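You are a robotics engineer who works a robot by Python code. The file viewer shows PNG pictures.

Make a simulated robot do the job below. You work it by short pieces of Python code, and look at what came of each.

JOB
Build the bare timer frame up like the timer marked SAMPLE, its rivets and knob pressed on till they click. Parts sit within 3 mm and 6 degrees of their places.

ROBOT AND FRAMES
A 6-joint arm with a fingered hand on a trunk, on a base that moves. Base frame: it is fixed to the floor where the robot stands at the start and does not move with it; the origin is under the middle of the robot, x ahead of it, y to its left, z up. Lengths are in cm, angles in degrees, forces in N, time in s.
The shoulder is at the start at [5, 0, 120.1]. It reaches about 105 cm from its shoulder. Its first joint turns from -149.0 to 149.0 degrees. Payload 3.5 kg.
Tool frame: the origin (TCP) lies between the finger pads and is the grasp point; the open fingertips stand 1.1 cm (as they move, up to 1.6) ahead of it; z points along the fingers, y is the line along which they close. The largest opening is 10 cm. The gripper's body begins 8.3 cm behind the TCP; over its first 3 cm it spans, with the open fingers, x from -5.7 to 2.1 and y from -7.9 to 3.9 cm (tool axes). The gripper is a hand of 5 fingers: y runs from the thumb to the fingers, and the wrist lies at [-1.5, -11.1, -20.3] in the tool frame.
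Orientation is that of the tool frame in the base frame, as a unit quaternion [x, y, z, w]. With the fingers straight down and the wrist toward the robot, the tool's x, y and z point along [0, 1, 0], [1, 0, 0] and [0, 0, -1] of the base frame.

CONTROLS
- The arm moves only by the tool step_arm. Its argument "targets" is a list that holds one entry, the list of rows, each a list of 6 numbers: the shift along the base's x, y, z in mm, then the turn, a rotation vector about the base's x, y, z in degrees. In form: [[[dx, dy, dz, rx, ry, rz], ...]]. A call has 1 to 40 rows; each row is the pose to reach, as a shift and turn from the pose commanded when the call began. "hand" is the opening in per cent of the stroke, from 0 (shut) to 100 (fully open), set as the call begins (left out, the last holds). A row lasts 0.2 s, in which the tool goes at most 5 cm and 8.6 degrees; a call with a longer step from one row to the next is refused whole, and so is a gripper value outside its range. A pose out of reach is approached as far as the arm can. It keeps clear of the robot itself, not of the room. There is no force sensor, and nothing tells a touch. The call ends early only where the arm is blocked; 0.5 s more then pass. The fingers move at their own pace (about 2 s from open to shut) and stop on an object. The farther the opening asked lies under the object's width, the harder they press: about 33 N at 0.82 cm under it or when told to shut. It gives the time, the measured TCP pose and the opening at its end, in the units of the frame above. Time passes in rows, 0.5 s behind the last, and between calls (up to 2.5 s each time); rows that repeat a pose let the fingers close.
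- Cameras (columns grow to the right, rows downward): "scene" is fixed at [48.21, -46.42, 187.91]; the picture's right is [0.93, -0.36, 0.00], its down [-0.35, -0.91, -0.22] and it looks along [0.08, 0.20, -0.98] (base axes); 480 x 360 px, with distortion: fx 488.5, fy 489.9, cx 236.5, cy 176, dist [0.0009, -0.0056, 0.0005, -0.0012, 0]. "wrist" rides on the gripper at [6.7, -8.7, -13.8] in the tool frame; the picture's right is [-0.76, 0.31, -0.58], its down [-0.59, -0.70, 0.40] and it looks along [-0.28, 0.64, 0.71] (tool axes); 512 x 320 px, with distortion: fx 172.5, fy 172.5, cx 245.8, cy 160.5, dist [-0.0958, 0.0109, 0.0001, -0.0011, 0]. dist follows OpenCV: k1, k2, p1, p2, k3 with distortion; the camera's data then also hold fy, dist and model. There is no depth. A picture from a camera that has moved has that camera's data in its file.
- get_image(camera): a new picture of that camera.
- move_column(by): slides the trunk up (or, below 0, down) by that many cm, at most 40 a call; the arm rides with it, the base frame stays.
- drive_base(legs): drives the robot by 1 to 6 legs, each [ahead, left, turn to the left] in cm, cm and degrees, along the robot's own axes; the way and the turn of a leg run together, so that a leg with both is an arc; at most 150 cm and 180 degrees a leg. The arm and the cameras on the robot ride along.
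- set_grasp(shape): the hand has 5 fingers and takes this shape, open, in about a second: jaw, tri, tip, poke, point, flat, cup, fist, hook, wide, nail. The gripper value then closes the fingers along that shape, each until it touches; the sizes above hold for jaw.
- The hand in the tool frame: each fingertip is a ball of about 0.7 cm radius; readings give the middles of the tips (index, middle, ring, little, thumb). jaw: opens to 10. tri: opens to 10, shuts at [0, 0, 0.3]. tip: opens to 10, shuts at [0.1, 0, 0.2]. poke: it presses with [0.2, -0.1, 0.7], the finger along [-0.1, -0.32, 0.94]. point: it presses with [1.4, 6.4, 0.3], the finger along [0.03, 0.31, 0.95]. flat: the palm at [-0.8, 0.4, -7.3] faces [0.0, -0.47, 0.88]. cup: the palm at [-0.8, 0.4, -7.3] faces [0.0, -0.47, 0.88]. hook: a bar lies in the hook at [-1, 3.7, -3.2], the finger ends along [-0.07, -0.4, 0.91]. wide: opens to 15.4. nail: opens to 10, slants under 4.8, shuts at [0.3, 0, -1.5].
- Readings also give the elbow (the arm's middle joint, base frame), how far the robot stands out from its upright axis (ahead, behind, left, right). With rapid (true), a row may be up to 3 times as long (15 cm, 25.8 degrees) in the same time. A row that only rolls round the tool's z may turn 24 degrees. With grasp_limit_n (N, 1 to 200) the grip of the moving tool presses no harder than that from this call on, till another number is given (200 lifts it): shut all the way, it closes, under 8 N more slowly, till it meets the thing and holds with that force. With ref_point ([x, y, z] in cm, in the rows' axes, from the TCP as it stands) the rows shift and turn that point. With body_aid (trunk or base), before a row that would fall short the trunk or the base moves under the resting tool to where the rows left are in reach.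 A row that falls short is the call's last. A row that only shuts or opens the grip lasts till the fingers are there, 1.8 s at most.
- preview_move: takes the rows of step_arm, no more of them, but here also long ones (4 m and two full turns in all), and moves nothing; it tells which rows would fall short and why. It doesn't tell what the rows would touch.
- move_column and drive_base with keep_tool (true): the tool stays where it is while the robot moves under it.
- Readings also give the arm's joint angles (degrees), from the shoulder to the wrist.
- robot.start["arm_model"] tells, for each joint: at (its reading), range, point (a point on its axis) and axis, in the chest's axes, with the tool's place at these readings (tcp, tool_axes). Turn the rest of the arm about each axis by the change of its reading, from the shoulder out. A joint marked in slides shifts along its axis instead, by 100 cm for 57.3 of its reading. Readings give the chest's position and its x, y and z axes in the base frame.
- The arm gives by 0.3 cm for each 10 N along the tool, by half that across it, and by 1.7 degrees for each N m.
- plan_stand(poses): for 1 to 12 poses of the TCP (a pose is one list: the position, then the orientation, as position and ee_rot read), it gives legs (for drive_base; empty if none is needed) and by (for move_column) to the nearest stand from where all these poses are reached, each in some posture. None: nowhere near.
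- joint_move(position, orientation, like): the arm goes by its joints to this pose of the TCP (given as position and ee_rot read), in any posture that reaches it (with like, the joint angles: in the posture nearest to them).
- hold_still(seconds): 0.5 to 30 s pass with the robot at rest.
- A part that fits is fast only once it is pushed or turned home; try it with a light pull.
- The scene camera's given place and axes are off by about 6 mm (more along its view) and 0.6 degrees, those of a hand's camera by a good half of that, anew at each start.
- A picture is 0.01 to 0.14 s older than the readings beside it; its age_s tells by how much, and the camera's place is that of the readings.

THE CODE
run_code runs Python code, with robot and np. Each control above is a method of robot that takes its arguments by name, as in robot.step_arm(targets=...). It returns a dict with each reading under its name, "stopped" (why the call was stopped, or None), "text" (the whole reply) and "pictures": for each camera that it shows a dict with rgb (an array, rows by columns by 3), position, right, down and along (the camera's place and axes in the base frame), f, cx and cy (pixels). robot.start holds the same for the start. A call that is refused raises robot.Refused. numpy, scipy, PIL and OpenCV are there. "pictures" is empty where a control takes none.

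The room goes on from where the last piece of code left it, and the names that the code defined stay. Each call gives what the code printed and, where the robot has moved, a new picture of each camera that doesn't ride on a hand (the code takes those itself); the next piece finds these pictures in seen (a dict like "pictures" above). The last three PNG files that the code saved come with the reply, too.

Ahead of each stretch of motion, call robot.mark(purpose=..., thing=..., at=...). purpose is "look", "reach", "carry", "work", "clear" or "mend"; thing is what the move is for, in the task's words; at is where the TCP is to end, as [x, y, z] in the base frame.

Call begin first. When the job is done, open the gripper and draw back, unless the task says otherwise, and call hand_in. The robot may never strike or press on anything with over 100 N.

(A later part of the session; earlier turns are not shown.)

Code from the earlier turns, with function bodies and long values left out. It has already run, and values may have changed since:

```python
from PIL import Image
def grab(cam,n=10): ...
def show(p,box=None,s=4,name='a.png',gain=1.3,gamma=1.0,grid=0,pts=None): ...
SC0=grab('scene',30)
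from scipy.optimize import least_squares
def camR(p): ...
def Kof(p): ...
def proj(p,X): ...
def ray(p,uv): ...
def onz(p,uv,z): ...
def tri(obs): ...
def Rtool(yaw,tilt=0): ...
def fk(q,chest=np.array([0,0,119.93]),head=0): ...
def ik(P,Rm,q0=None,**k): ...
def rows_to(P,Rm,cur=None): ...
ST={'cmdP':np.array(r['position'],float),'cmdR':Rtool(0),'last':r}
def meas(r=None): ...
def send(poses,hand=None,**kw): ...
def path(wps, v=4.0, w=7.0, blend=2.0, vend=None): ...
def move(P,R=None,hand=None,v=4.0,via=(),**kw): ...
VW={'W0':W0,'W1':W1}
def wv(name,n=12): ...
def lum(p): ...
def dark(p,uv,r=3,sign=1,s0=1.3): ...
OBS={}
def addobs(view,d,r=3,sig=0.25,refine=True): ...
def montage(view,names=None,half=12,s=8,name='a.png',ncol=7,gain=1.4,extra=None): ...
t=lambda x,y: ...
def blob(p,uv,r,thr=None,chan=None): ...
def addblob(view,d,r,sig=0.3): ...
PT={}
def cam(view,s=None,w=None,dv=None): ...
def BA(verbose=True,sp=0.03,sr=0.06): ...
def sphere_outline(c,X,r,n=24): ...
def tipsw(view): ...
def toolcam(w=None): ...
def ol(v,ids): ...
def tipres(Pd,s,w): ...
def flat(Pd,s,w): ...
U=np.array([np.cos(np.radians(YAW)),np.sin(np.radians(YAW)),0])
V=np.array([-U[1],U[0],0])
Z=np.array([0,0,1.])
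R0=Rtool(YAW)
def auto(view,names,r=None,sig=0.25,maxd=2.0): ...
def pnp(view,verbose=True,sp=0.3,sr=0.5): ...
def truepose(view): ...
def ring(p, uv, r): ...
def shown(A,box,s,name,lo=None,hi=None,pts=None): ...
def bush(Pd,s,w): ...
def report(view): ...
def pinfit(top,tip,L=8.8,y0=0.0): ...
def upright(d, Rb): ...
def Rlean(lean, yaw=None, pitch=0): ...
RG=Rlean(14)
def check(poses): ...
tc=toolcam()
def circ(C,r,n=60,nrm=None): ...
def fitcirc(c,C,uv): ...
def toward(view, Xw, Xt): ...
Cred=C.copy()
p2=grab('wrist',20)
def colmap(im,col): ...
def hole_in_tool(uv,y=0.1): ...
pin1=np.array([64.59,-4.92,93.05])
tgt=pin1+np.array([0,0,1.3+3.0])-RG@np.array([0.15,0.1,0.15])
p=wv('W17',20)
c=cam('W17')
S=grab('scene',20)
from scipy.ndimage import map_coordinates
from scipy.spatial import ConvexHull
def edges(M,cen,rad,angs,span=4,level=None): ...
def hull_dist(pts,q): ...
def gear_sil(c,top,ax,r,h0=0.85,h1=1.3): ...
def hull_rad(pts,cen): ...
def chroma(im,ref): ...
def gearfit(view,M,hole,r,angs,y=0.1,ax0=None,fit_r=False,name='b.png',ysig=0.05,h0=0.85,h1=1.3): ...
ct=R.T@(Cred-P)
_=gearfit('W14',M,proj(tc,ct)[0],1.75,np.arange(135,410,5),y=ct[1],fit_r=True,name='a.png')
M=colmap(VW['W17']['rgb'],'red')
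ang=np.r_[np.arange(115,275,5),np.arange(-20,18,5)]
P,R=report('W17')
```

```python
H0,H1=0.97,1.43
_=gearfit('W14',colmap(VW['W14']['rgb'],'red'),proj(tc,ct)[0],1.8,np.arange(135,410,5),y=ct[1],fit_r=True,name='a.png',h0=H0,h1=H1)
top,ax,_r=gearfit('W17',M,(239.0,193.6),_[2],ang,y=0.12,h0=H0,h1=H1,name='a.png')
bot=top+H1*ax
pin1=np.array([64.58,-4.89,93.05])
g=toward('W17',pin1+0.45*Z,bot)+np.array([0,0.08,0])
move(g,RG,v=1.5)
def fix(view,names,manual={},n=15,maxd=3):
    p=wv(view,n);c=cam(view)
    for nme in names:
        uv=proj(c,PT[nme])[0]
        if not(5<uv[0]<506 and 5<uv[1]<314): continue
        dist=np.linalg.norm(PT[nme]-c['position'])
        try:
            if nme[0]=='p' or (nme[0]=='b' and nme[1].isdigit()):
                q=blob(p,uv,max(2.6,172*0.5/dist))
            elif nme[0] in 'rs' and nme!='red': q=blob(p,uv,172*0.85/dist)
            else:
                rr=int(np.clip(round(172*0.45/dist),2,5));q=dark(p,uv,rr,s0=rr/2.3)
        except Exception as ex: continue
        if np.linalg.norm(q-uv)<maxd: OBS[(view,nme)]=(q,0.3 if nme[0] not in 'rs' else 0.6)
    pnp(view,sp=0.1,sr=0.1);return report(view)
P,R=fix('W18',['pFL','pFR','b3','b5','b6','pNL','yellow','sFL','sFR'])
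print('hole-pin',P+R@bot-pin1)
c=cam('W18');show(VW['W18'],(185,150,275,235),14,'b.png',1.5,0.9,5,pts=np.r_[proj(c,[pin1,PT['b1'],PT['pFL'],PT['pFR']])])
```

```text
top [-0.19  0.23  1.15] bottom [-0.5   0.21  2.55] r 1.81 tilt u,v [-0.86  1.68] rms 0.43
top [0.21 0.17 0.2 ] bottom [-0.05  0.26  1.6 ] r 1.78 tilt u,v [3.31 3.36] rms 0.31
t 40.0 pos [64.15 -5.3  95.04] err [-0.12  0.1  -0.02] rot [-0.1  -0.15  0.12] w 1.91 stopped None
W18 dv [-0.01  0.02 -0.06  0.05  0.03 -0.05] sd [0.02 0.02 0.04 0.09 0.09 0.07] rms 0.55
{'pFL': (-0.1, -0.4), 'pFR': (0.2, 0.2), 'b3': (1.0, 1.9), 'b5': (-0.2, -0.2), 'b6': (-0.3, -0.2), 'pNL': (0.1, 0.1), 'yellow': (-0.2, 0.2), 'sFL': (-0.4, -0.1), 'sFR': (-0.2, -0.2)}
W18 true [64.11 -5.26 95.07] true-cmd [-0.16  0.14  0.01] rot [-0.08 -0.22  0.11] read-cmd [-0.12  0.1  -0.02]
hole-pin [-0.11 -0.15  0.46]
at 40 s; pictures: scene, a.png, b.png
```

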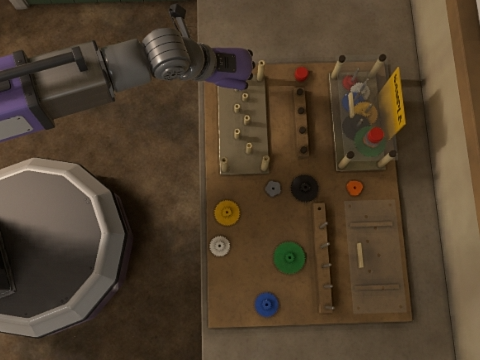

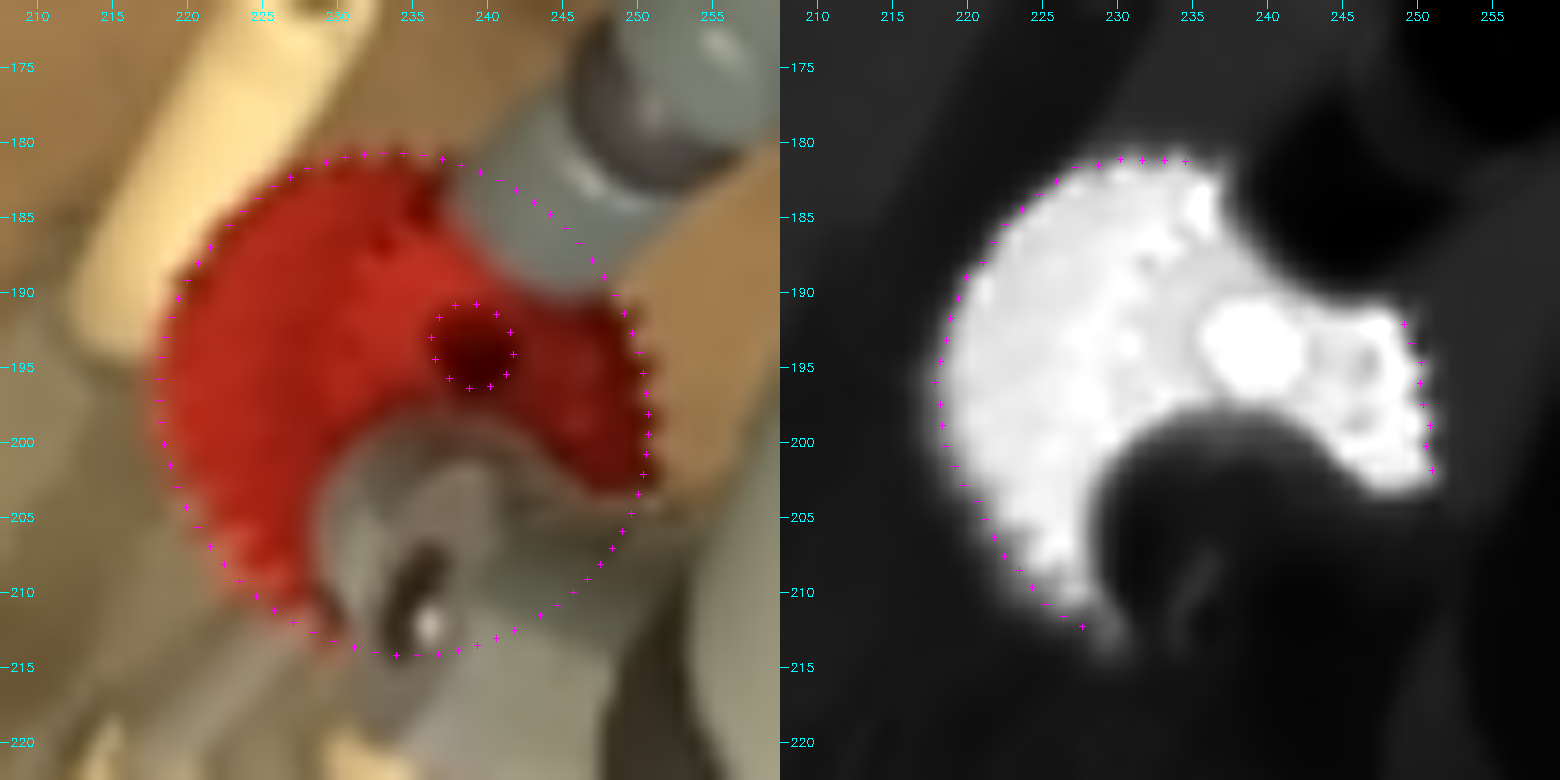

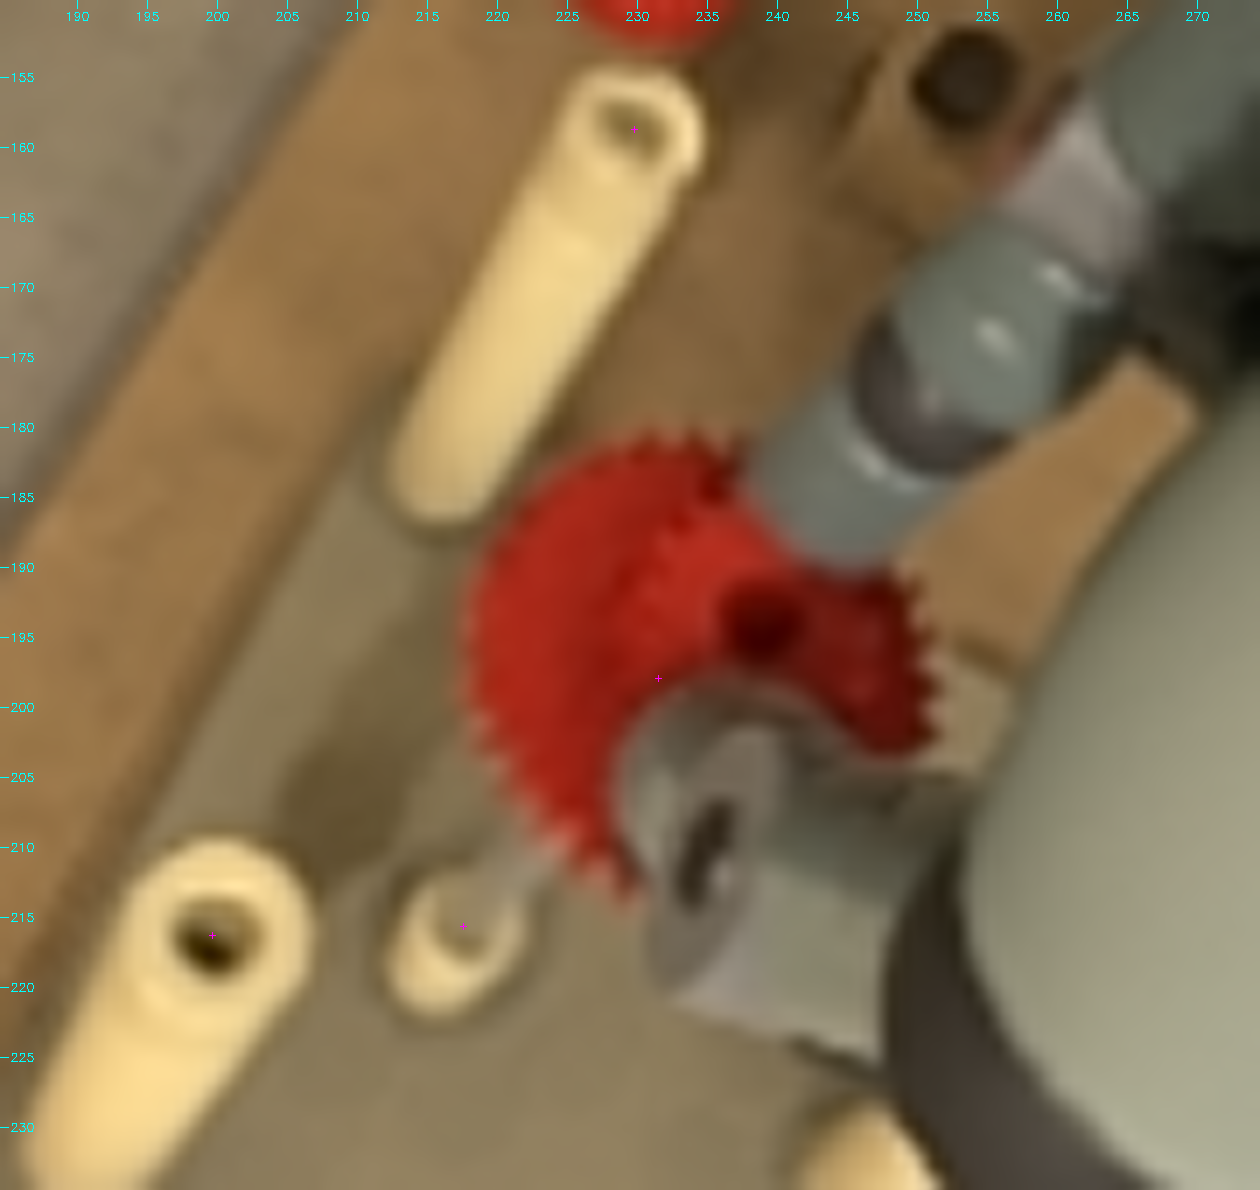

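```python
P=ST['cmdP']+np.array([0.10,0.12,0])
r=send([(P-h*Z,RG) for h in (0.05,0.3,0.6,0.9,1.2)]);print(r['fingertips'])
P,R=fix('W19',['pFL','pFR','b5','b6','pNL','yellow','sFL','sFR'])
print('hole-pin',P+R@bot-pin1)
c=cam('W19');show(VW['W19'],(185,150,275,235),14,'b.png',1.5,0.9,5,pts=np.r_[proj(c,[pin1,PT['b1'],PT['pFL'],PT['pFR']]),proj(tc,circ(top+H0*ax,1.8,40,ax)),proj(tc,top)])
```

```text
t 41.5 pos [64.35 -5.23 93.86] err [-0.02  0.05 -0.  ] rot [-0.1  -0.15  0.12] w 1.84 stopped None
[[0.11, 1.36, 0.32], [-0.84, -1.57, -4.98], [-2.41, -2.05, -5.55], [-3.16, -1.71, -6.32], [0.1, -1.2, 0.19]]
W19 dv [ 0.03 -0.01 -0.04  0.01 -0.   -0.08] sd [0.02 0.03 0.04 0.09 0.08 0.07] rms 0.25
{'pFL': (-0.1, -0.1), 'pFR': (0.5, 0.5), 'b5': (-0.2, -0.2), 'b6': (-0.1, -0.5), 'pNL': (0.1, 0.1), 'yellow': (-0.1, 0.3), 'sFL': (-0.1, -0.2), 'sFR': (0.1, -0.1)}
W19 true [64.27 -5.08 93.86] true-cmd [-0.1   0.2  -0.01] rot [-0.1  -0.16  0.11] read-cmd [-0.02  0.05 -0.  ]
hole-pin [ 0.05  0.04 -0.76]
at 42 s; pictures: scene, b.png
```

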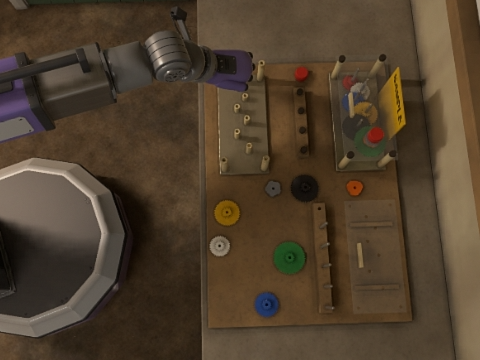

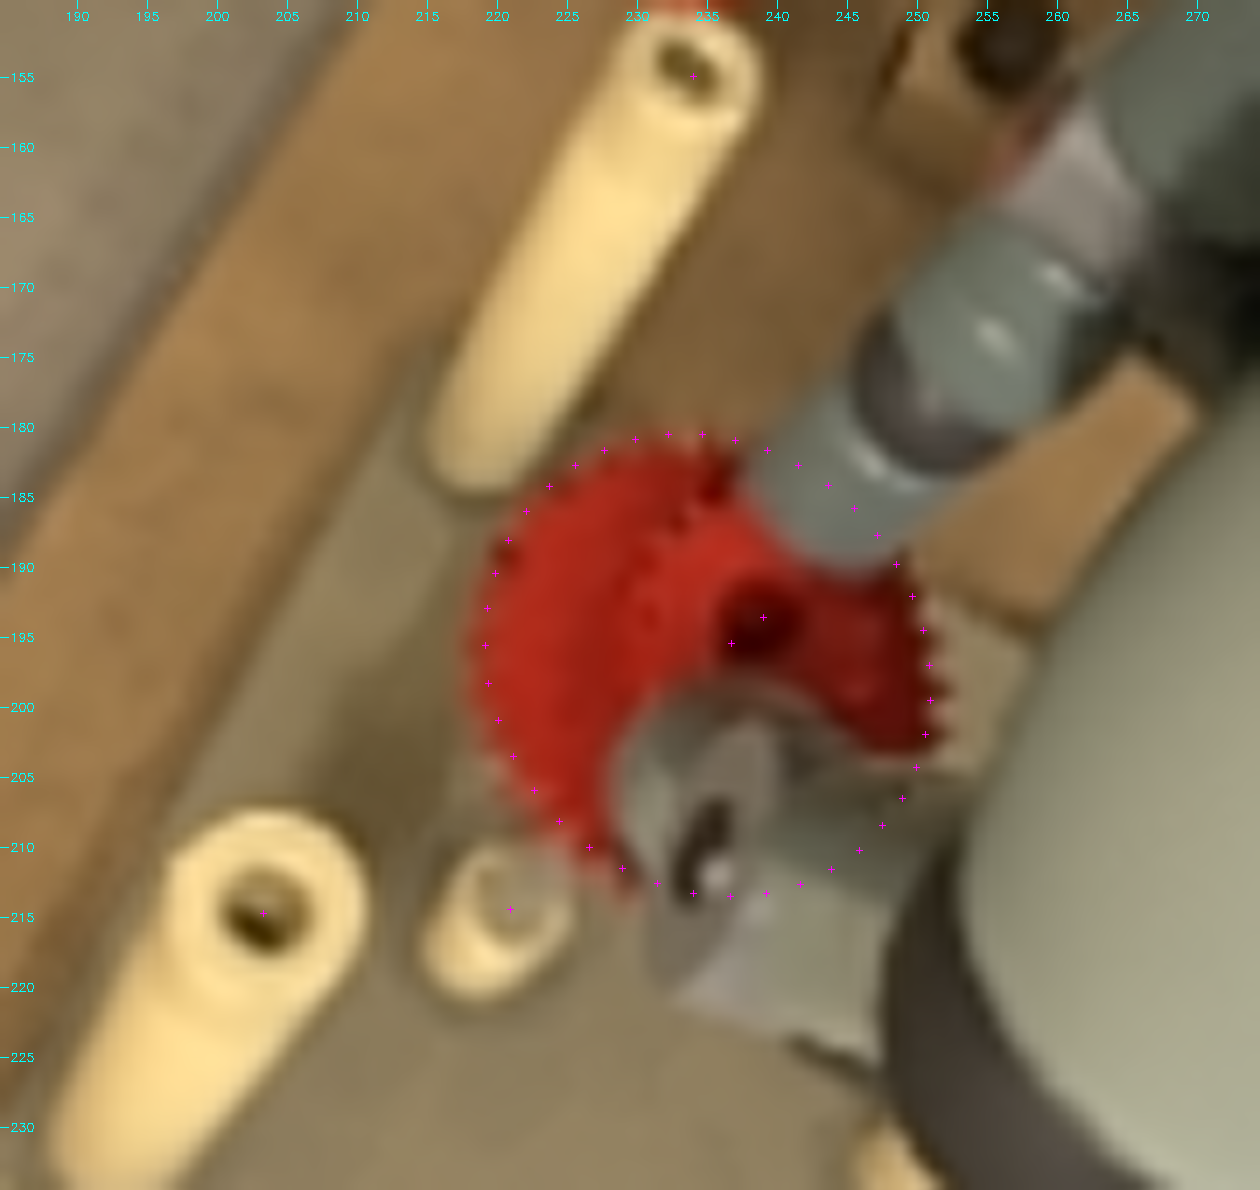

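```python
def online(a,b,z): return a+(b-a)*(z-a[2])/(b[2]-a[2])
g=toward('W19',online(pin1,PT['b1'],87.8),bot)
move(g,RG,v=1.2)
print(ST['last']['fingertips'])
P,R=fix('W20',['pFL','pFR','b5','b6','pNL','sFL','sFR'])
print('hole',P+R@bot-PT['b1'])
c=cam('W20');show(VW['W20'],(185,120,300,245),10,'b.png',1.5,0.9,5,pts=np.r_[proj(c,[pin1,PT['b1'],PT['pFL'],PT['pFR']]),proj(tc,circ(top+H0*ax,1.8,40,ax)),proj(tc,top)])
```

```text
t 43.2 pos [64.32 -5.41 89.48] err [-0.15  0.14  0.11] rot [-0.1  -0.15  0.12] w 1.86 stopped None
[[0.1, 1.49, 0.32], [-0.84, -1.57, -4.98], [-2.41, -2.05, -5.55], [-3.16, -1.71, -6.32], [0.1, -1.2, 0.19]]
W20 dv [-0.04 -0.06  0.02 -0.07  0.16 -0.05] sd [0.03 0.02 0.05 0.11 0.11 0.07] rms 0.66
{'pFL': (-0.1, -0.3), 'pFR': (0.1, 0.8), 'b5': (-1.2, -0.0), 'pNL': (1.7, -0.1), 'sFL': (-0.1, 0.2), 'sFR': (0.1, 0.3)}
W20 true [64.28 -5.28 89.41] true-cmd [-0.19  0.27  0.04] rot [-0.17 -0.05  0.23] read-cmd [-0.15  0.14  0.11]
hole [-0.16  0.17  2.38]
at 43 s; pictures: scene, b.png
```

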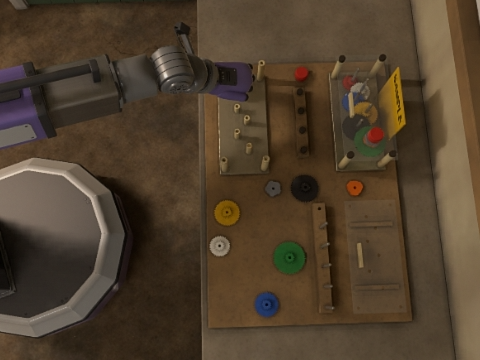

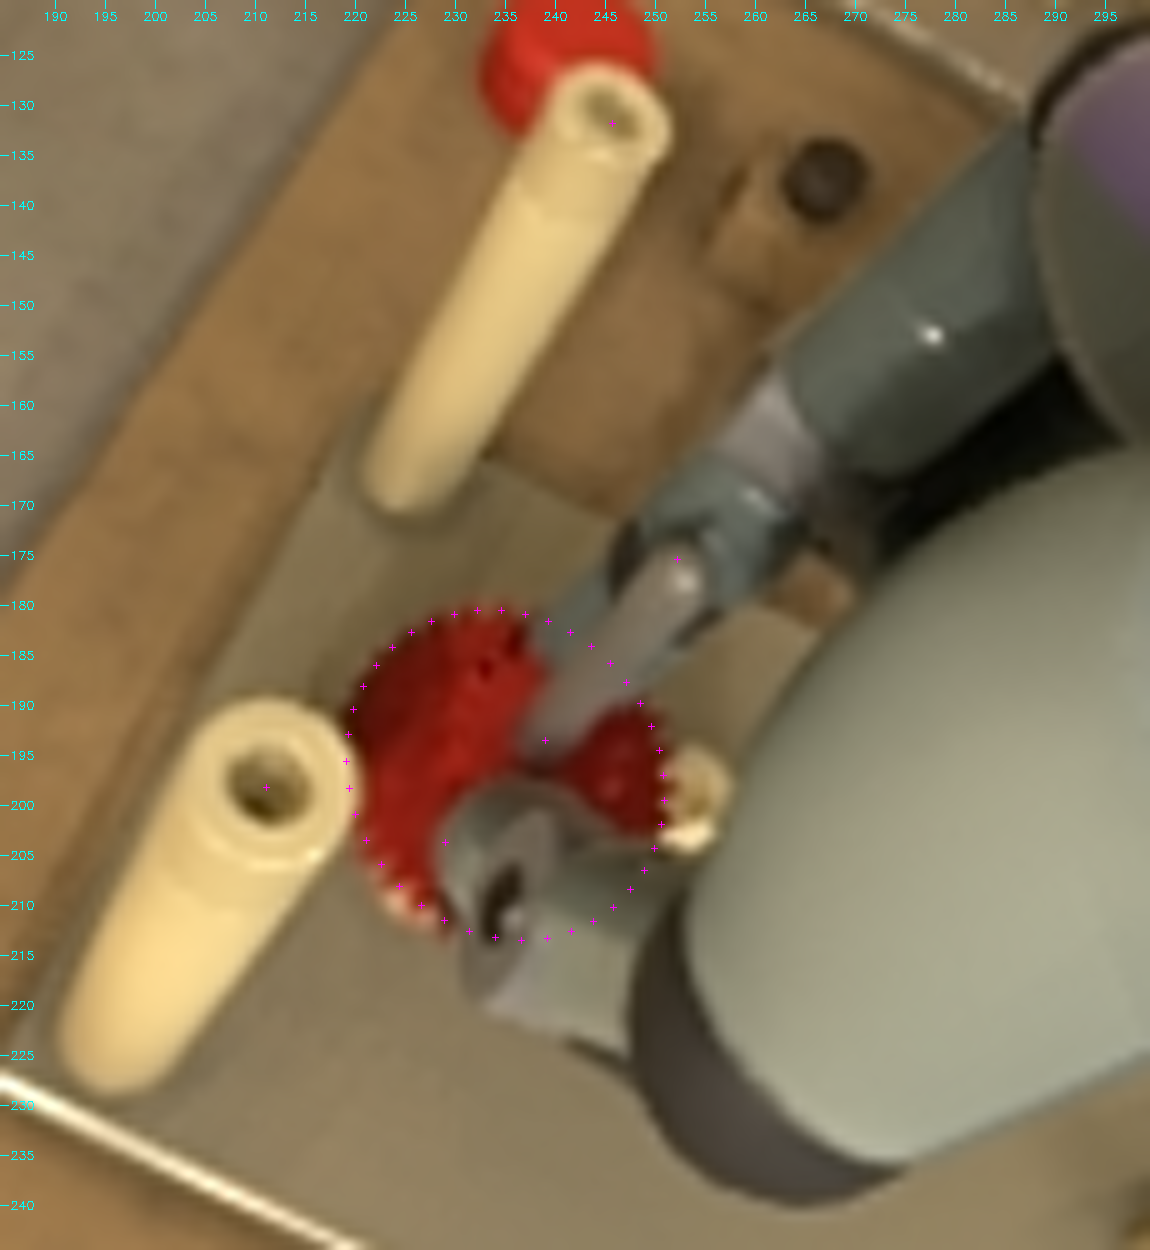

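```python
g=toward('W20',PT['b1']+0.08*Z,bot)
move(g,RG,v=0.9)
robot.mark(purpose='clear',thing='red gear',at=list(g+8*Z))
r=send([(g,RG),(g,RG)],hand=32);print(r['fingertips'])
p=wv('W21',10);c=cam('W21')
a=show(p,(195,130,290,235),8,'b.png',1.5,0.9,5,pts=proj(c,[PT['b1']+H1*Z]))
move(g+8.2*Z-0.3*V,RG,v=3)
p=wv('W22',10);c=cam('W22')
b=show(p,(175,150,270,255),8,'b.png',1.5,0.9,5,pts=proj(c,[PT['b1']+H1*Z,pin1]))
Image.fromarray(np.hstack([a,b])).save('b.png')
```

```text
t 44.7 pos [64.53 -5.57 87.05] err [-0.11  0.15 -0.03] rot [-0.1  -0.15  0.12] w 1.09 stopped None
t 46.6 pos [64.49 -5.57 87.02] err [-0.15  0.15 -0.06] rot [-0.1  -0.15  0.12] w 3.45 stopped None
[[-0.03, 2.31, 0.46], [-0.93, -1.15, -3.34], [-2.31, -1.73, -4.05], [-3.3, -1.61, -4.92], [0.01, -2.43, 0.36]]
t 48.0 pos [64.36 -5.92 95.32] err [-0.18  0.08  0.04] rot [-0.1  -0.15  0.12] w 3.45 stopped None
at 48 s; pictures: scene, b.png
```

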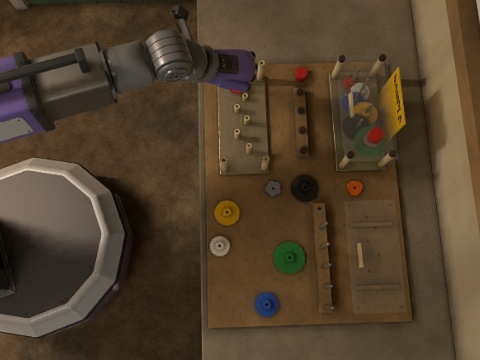

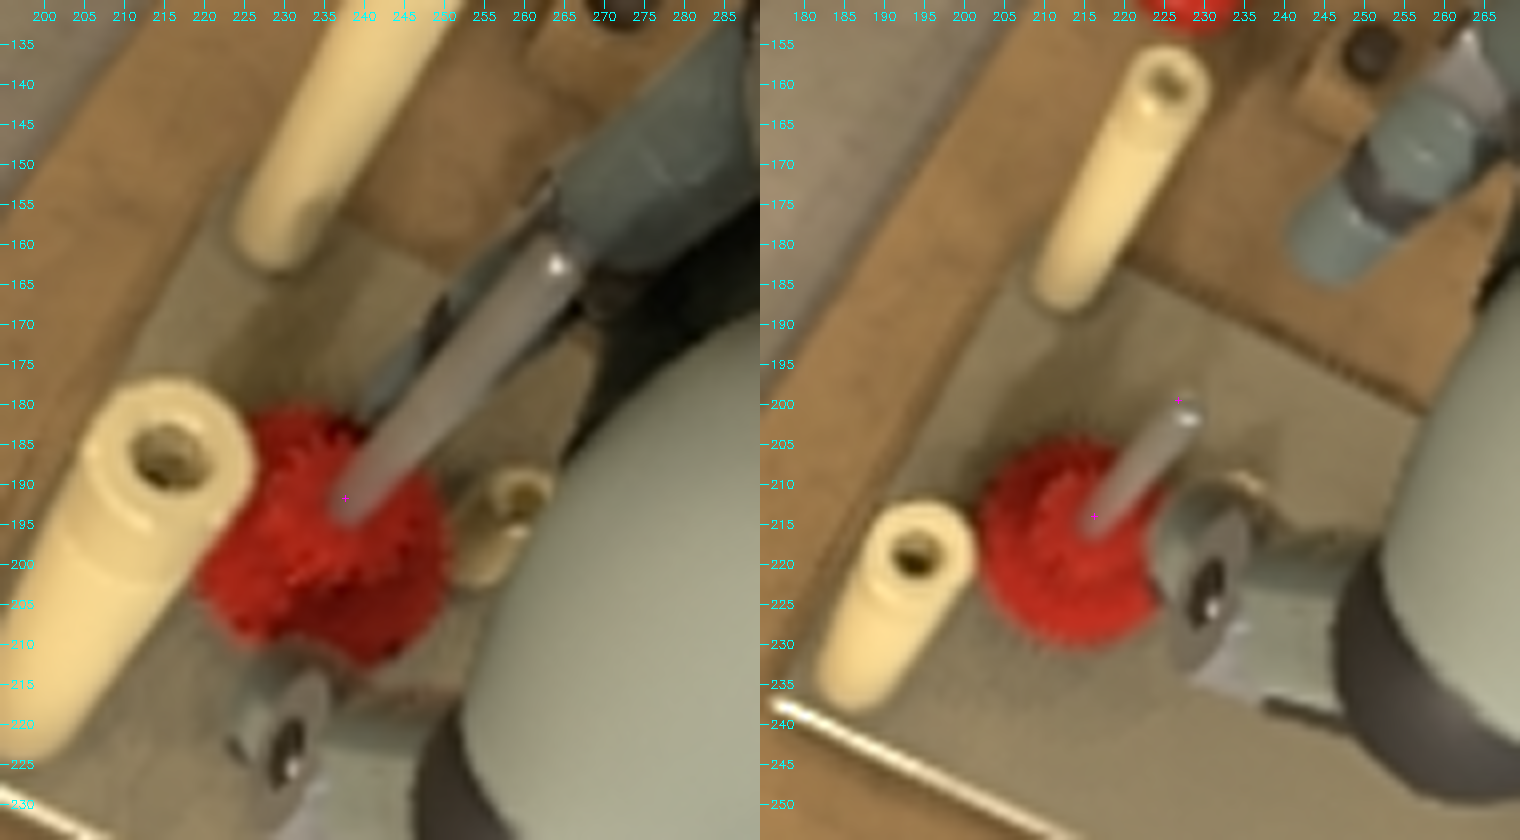

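```python
RACK=[PT['p1b']+i*(PT['p3b']-PT['p1b'])/2 for i in range(6)]
RACK=[np.array([71.05,-37.15,85.8])-4.0*i*V for i in range(6)];print(np.array(RACK),PT['p2b'],PT['p3b'])
def reach_pin(i,view,via=None):
    g=RACK[i]*[1,1,0]+[0,0,91.45]-0.1*V-np.array([-0.03,0.1,0])
    robot.mark(purpose='reach',thing='axle pin %d'%(i+1),at=list(g))
    via=(via or [])+[(g+4.2*Z+2.5*V,R0),(g+2.6*Z,R0)]
    move(g,R0,via=via,hand=22,v=3.5)
    P,R=fix(view,['green','gray','black','orange','blue','pNR','sNL','sNR'])
    c=cam(view);axp=[RACK[i]+h*Z for h in (0,2,4,6.45)]
    show(VW[view],(205,175,270,225),20,'b.png',1.8,0.9,5,pts=proj(c,axp))
reach_pin(1,'W23')
```

```text
[[ 71.05 -37.15  85.8 ]
 [ 69.71 -40.92  85.8 ]
 [ 68.38 -44.69  85.8 ]
 [ 67.04 -48.46  85.8 ]
 [ 65.71 -52.23  85.8 ]
 [ 64.37 -56.    85.8 ]] [ 69.72 -40.91  85.81] [ 68.31 -44.71  85.86]
t 52.0 pos [ 69.54 -41.07  91.38] err [-0.17  0.04 -0.07] rot [0.19 0.13 0.38] w 2.06 stopped None
W23 dv [ 0.07  0.04 -0.02 -0.02  0.05  0.04] sd [0.02 0.02 0.04 0.1  0.1  0.08] rms 0.77
{'green': (0.2, -0.2), 'gray': (-0.1, 0.2), 'black': (-0.1, -0.2), 'orange': (0.2, -0.1), 'sNR': (-0.9, 2.2)}
W23 true [ 69.47 -40.93  91.25] true-cmd [-0.24  0.18 -0.2 ] rot [0.14 0.2  0.3 ] read-cmd [-0.17  0.04 -0.07]
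at 52 s; pictures: scene, b.png
```

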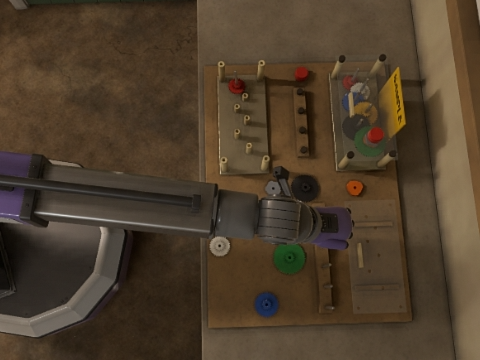

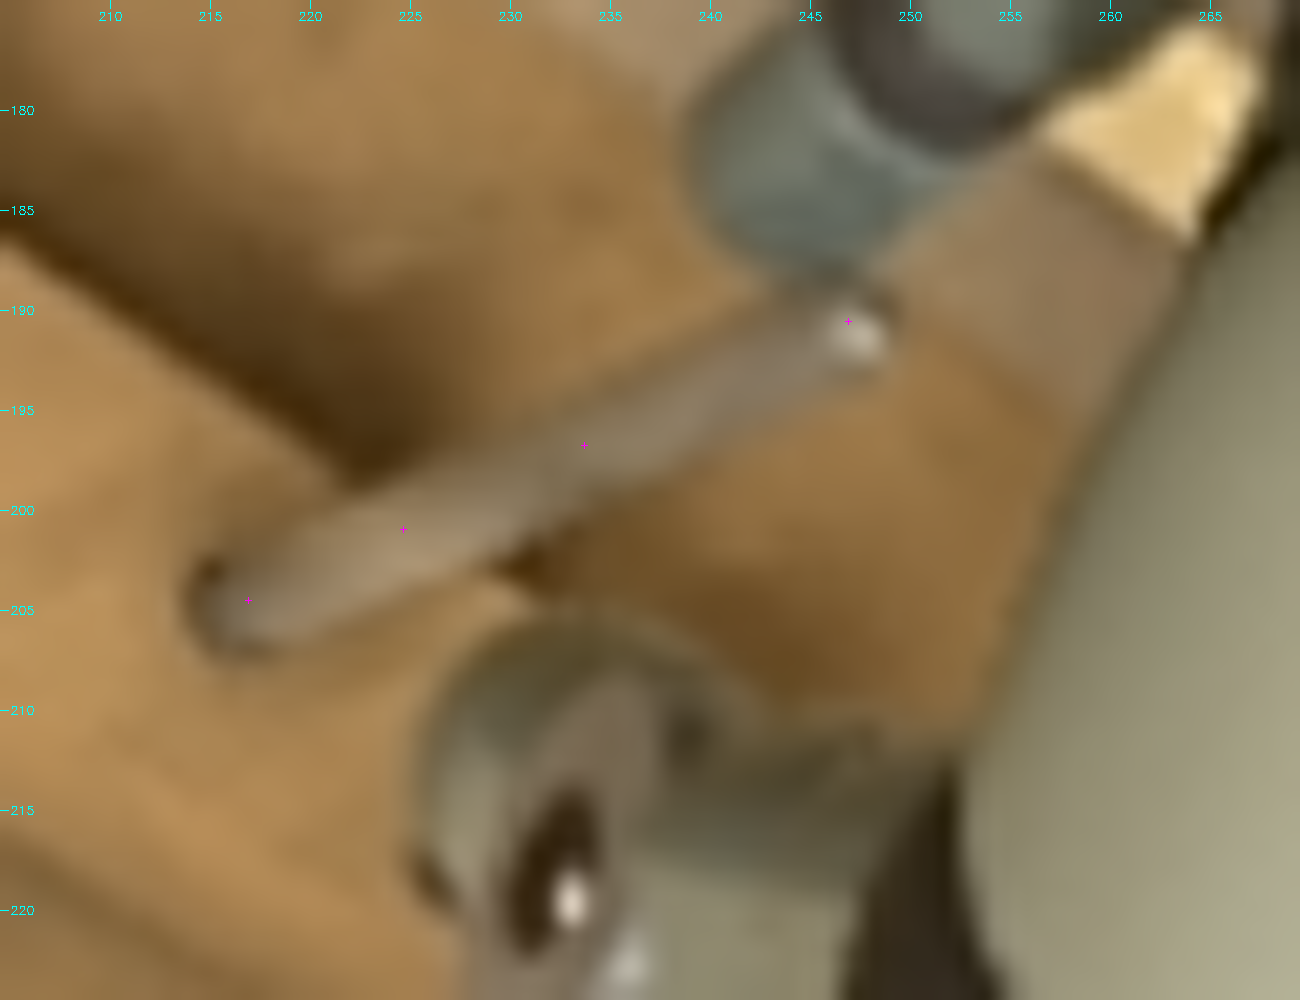

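```python
def take_pin(i,view,topuv=None,nxt=None):
    c=cam(view)
    top=RACK[i]+6.45*Z if topuv is None else onz(c,[topuv],92.27)[0]
    gp=online(top,RACK[i],91.15);print('lean',(top-RACK[i])@U,(top-RACK[i])@V)
    gp=gp-((gp-RACK[i])@U)*U
    g=toward(view,gp,np.array([0.11,0.04,0.28]))
    send([(g,R0)])
    r=send([(g,R0)],hand=0,grasp_limit_n=10);print(r['fingertips'])
    p=wv(view+'g',12)
    a=show(p,(200,180,260,220),16,'a.png',1.8,0.9,5,pts=proj(tc,[(0.11,0.04,z) for z in range(-1,7)]))
    b=PT['b%d'%(i+1)]
    robot.mark(purpose='carry',thing='axle pin %d'%(i+1),at=[b[0],b[1],92.1])
    tgt=b+np.array([0,0,7.9+1.6])-0.11*V-np.array([-0.1,0.2,0])
    h=max(97.8,b[2]+10.5);h=101.3
    sv=ST['cmdP'];P=g;rows=[(P+0.6*Z,R0),(P+1.8*Z,R0)];ST['cmdP']=P+1.8*Z
    rest=path([(P+4.0*Z,R0)]+[(w,R0) for w in nxt(P,tgt)]+[(tgt,R0)],v=3.5);ST['cmdP']=sv
    r=send(rows+rest);print(r['fingertips'])
def way(P,tgt):
    # come in from the far (+u) side of the bushes, tip 4 cm over the frame plate
    z=max(tgt[2]+0.5,97.0)
    return [np.r_[(P+2.5*V)[:2],z],np.r_[(np.array([63.59,-24.53,0])+4.0*U)[:2],z],np.r_[(tgt+2.5*U-2.0*V)[:2],z]]
take_pin(1,'W23',nxt=way)
def look_pin(view,i,names):
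    P,R=fix(view,names,n=25)
    p=VW[view];im=p['rgb'];ch=(im[...,2]/(im.sum(2)+10));c=cam(view)
    pts=np.r_[proj(tc,[(0.11,0.04,z) for z in (-1,7.9)]),proj(c,PT['b%d'%(i+1)])]
    a=show(p,(195,185,255,222),22,'b.png',1.7,0.9,5,pts=pts);b=shown(ch,(195,185,255,222),22,'b.png')
    Image.fromarray(np.vstack([a,b])).save('b.png')
look_pin('W24',1,['pFL','pFR','b3','b5','b6','pNL','yellow','sFL','sFR'])
S=grab('scene',15);show(S,(215,55,270,110),14,'c.png',1.6,0.9,5)
```

```text
lean 0.0 0.0
t 52.6 pos [ 69.75 -41.15  91.65] err [-0.13  0.04  0.02] rot [0.19 0.13 0.38] w 2.06 stopped None
t 54.6 pos [ 69.75 -41.15  91.66] err [-0.13  0.04  0.03] rot [0.19 0.13 0.38] w 0.97 stopped None
[[0.15, 1.58, 0.29], [-0.88, -1.06, -3.34], [-2.3, -1.71, -4.19], [-3.29, -1.62, -5.05], [0.16, -0.61, 0.35]]
t 58.6 pos [65.63 -8.15 95.79] err [-0.03  0.25  0.17] rot [0.09 0.07 0.12] w 0.0 stopped None
[[0.44, 0.4, 0.04], [-0.84, -1.48, -4.69], [-2.29, -1.97, -5.53], [-3.2, -1.74, -6.25], [0.08, -0.33, 0.21]]
W24 dv [-0.03 -0.05  0.02  0.01 -0.01 -0.14] sd [0.02 0.02 0.04 0.09 0.08 0.07] rms 0.26
{'pFL': (0.2, -0.2), 'pFR': (0.1, 0.4), 'b3': (-0.1, -0.4), 'b5': (-0.1, -0.2), 'b6': (-0.1, 0.1), 'pNL': (0.1, 0.5), 'yellow': (-0.0, 0.1), 'sFL': (-0.5, -0.5), 'sFR': (0.0, -0.3)}
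W24 true [65.65 -8.11 95.62] true-cmd [-0.01  0.29 -0.  ] rot [0.03 0.03 0.22] read-cmd [-0.03  0.25  0.17]
at 59 s; pictures: scene, a.png, b.png, c.png
```

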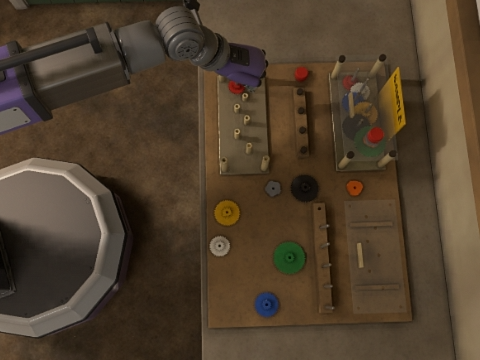

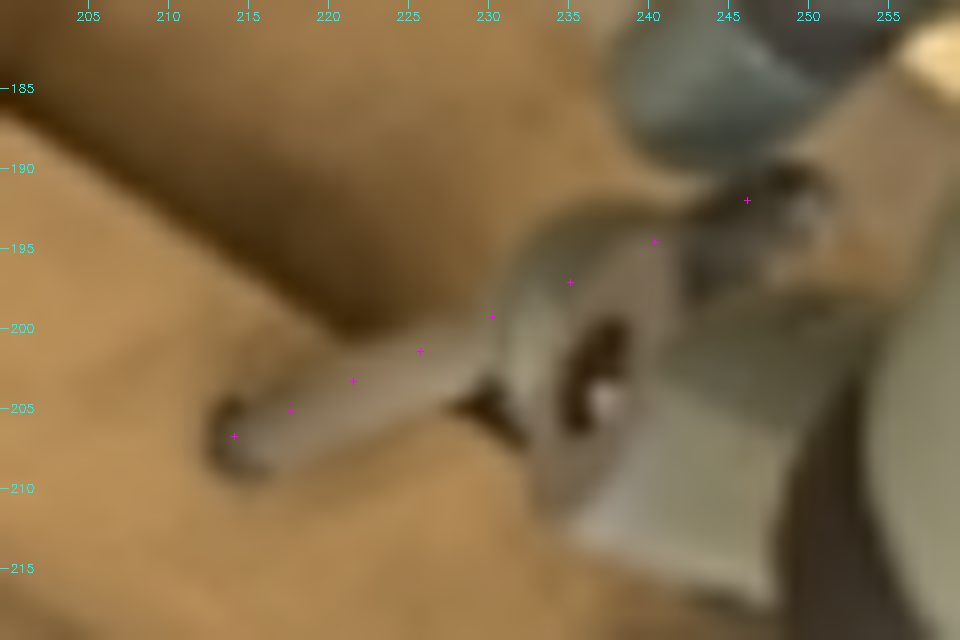

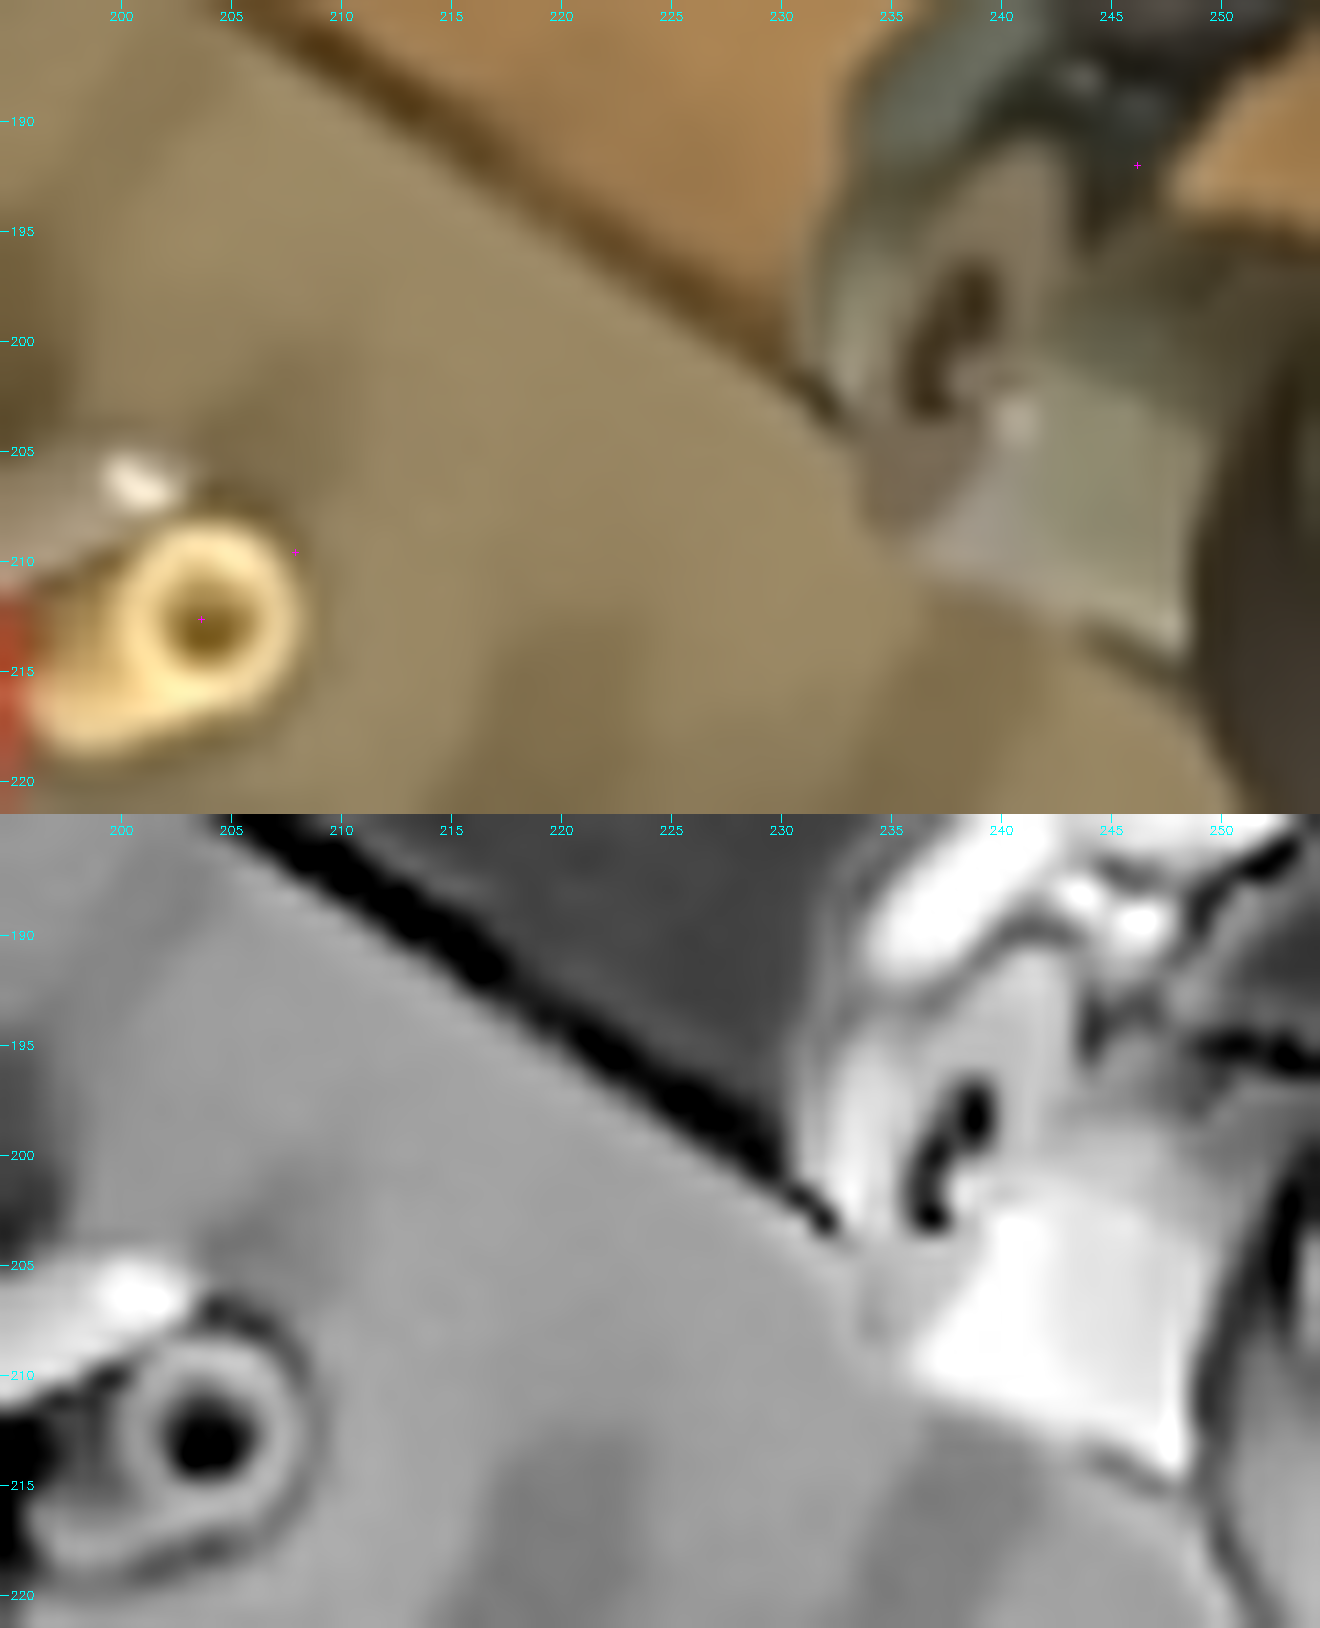

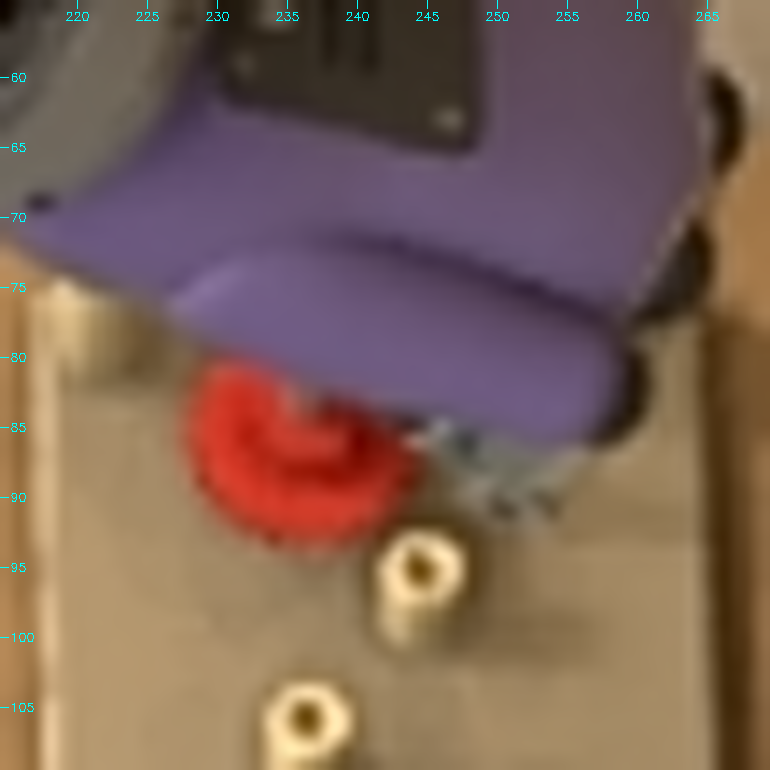

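```python
S=grab('scene',15);a=show(SC0,(305,195,350,320),8,'a.png',1.7,0.9,10);b=show(S,(305,195,350,320),8,'a.png',1.7,0.9,10)
Image.fromarray(np.hstack([a,b])).save('a.png')
robot.mark(purpose='mend',thing='axle pin 2',at=[69.8,-41.1,91.5])
def reach_pin(i,view,via=None,off=np.zeros(3),mark=True):
    g=RACK[i]*[1,1,0]+[0,0,91.55]-0.1*V-np.array([-0.15,0.12,0])+off
    if mark: robot.mark(purpose='reach',thing='axle pin %d'%(i+1),at=list(g))
    via=(via or [])+[(g+4.2*Z+2.5*V,R0),(g+2.6*Z,R0)]
    move(g,R0,via=via,hand=20,v=3.5);print(ST['last']['fingertips'])
    P,R=fix(view,['green','gray','black','orange','blue','pNR'])
    c=cam(view);axp=[RACK[i]+h*Z for h in (0,2,4,6.45)]
    show(VW[view],(205,175,270,225),20,'b.png',1.8,0.9,5,pts=proj(c,axp))
reach_pin(1,'W25',mark=False)
```

```text
t 62.2 pos [ 69.62 -41.03  91.74] err [-0.21  0.1   0.19] rot [ 0.16 -0.03  0.12] w 1.81 stopped None
[[0.03, 1.7, 0.46], [-0.8, -1.24, -3.27], [-2.3, -1.63, -4.07], [-3.39, -1.62, -4.89], [-0.06, -1.73, 0.3]]
W25 dv [ 0.08 -0.01 -0.08  0.   -0.   -0.06] sd [0.02 0.02 0.05 0.1  0.1  0.08] rms 0.18
{'green': (-0.1, -0.2), 'gray': (-0.1, -0.0), 'black': (0.0, -0.1), 'orange': (0.2, 0.4)}
W25 true [ 69.64 -40.89  91.67] true-cmd [-0.19  0.25  0.12] rot [-0.03  0.03  0.28] read-cmd [-0.21  0.1   0.19]
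at 62 s; pictures: scene, a.png, b.png
```

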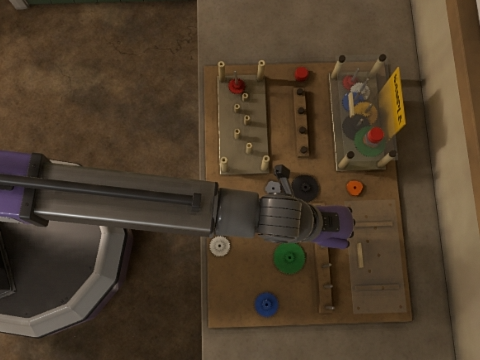

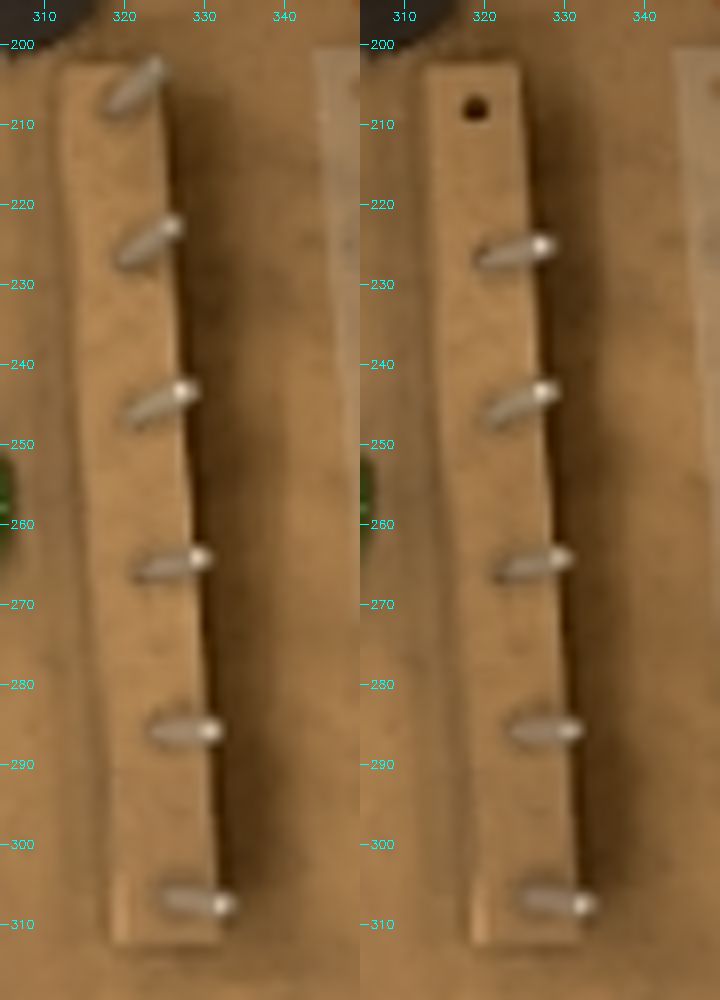

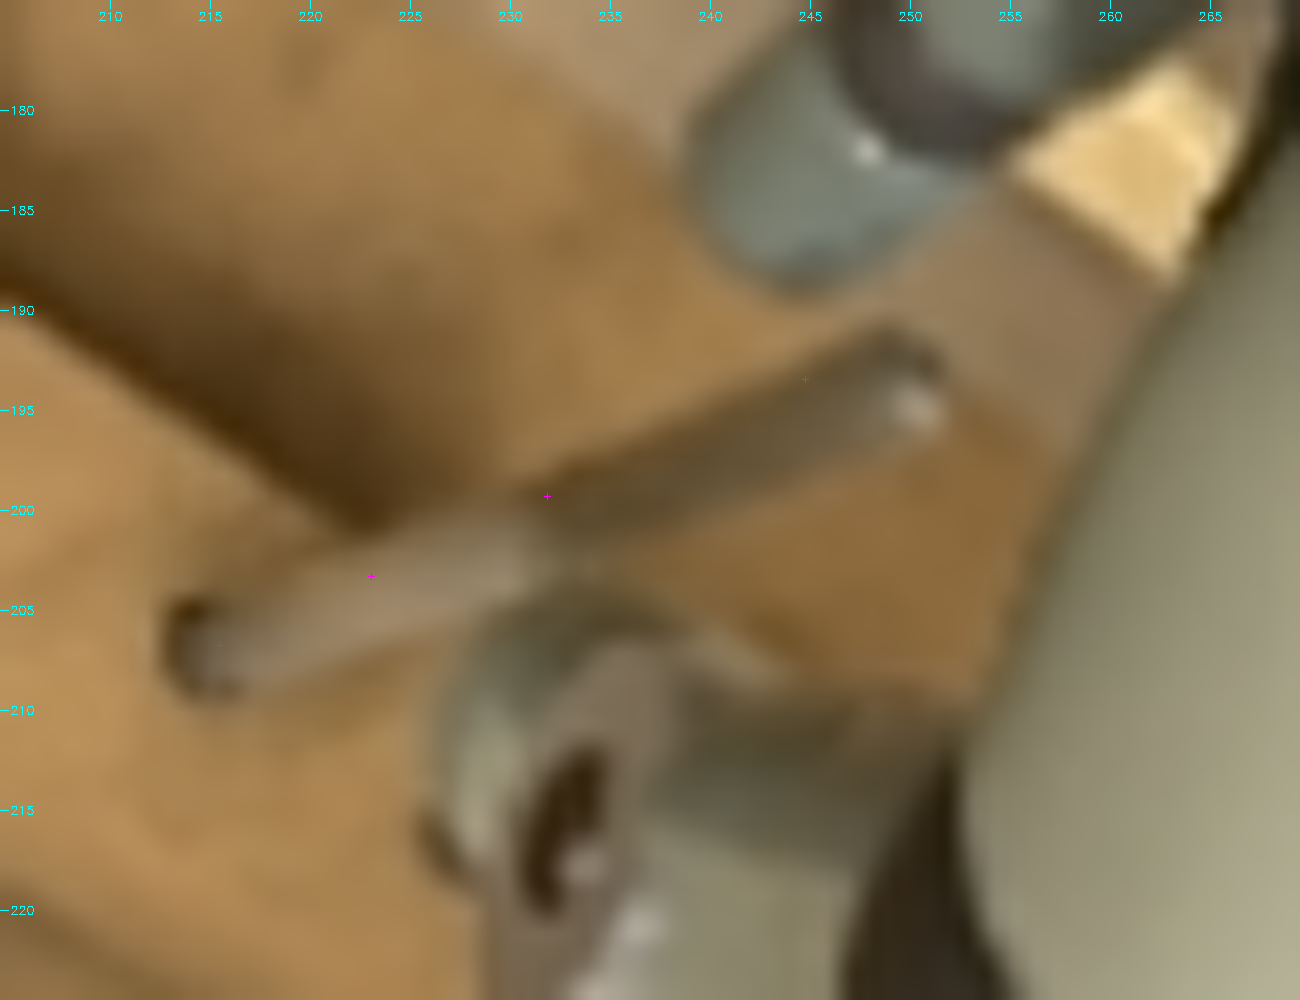

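```python
def shut(lim=10,gap=1.75,tries=3):
    P,R=ST['cmdP'],ST['cmdR']
    r=send([(P,R)],hand=0,grasp_limit_n=lim)
    for k in range(tries):
        f=np.array(r['fingertips']);print(f[0],f[4])
        if f[0,1]-f[4,1]<gap: break
        r=send([(P,R)]*2)
    return r
def grip_pin(i,view,topuv=None,x=0.13):
    c=cam(view)
    top=RACK[i]+6.45*Z if topuv is None else onz(c,[topuv],92.27)[0]
    gp=online(top,RACK[i],91.2);print('lean',(top-RACK[i])@U,(top-RACK[i])@V)
    g=toward(view,gp,np.array([x,0.04,0.28]))
    send([(g,R0)])
    r=shut(10)
    p=wv(view+'g',12)
    a=show(p,(200,180,260,220),16,'a.png',1.8,0.9,5,pts=proj(tc,[(0.11,0.04,z) for z in range(-1,7)]))
grip_pin(1,'W25',(249.6,193.9))
```

```text
lean 0.2720496631174189 -0.5109466592440138
t 62.8 pos [ 69.68 -41.53  91.42] err [-0.22  0.22  0.06] rot [ 0.16 -0.03  0.12] w 1.81 stopped None
t 65.0 pos [ 69.7  -41.5   91.52] err [-0.2   0.25  0.16] rot [ 0.16 -0.03  0.12] w 0.54 stopped None
[0.09 1.17 0.22] [ 0.12 -0.47  0.3 ]
at 65 s; pictures: scene, a.png
```

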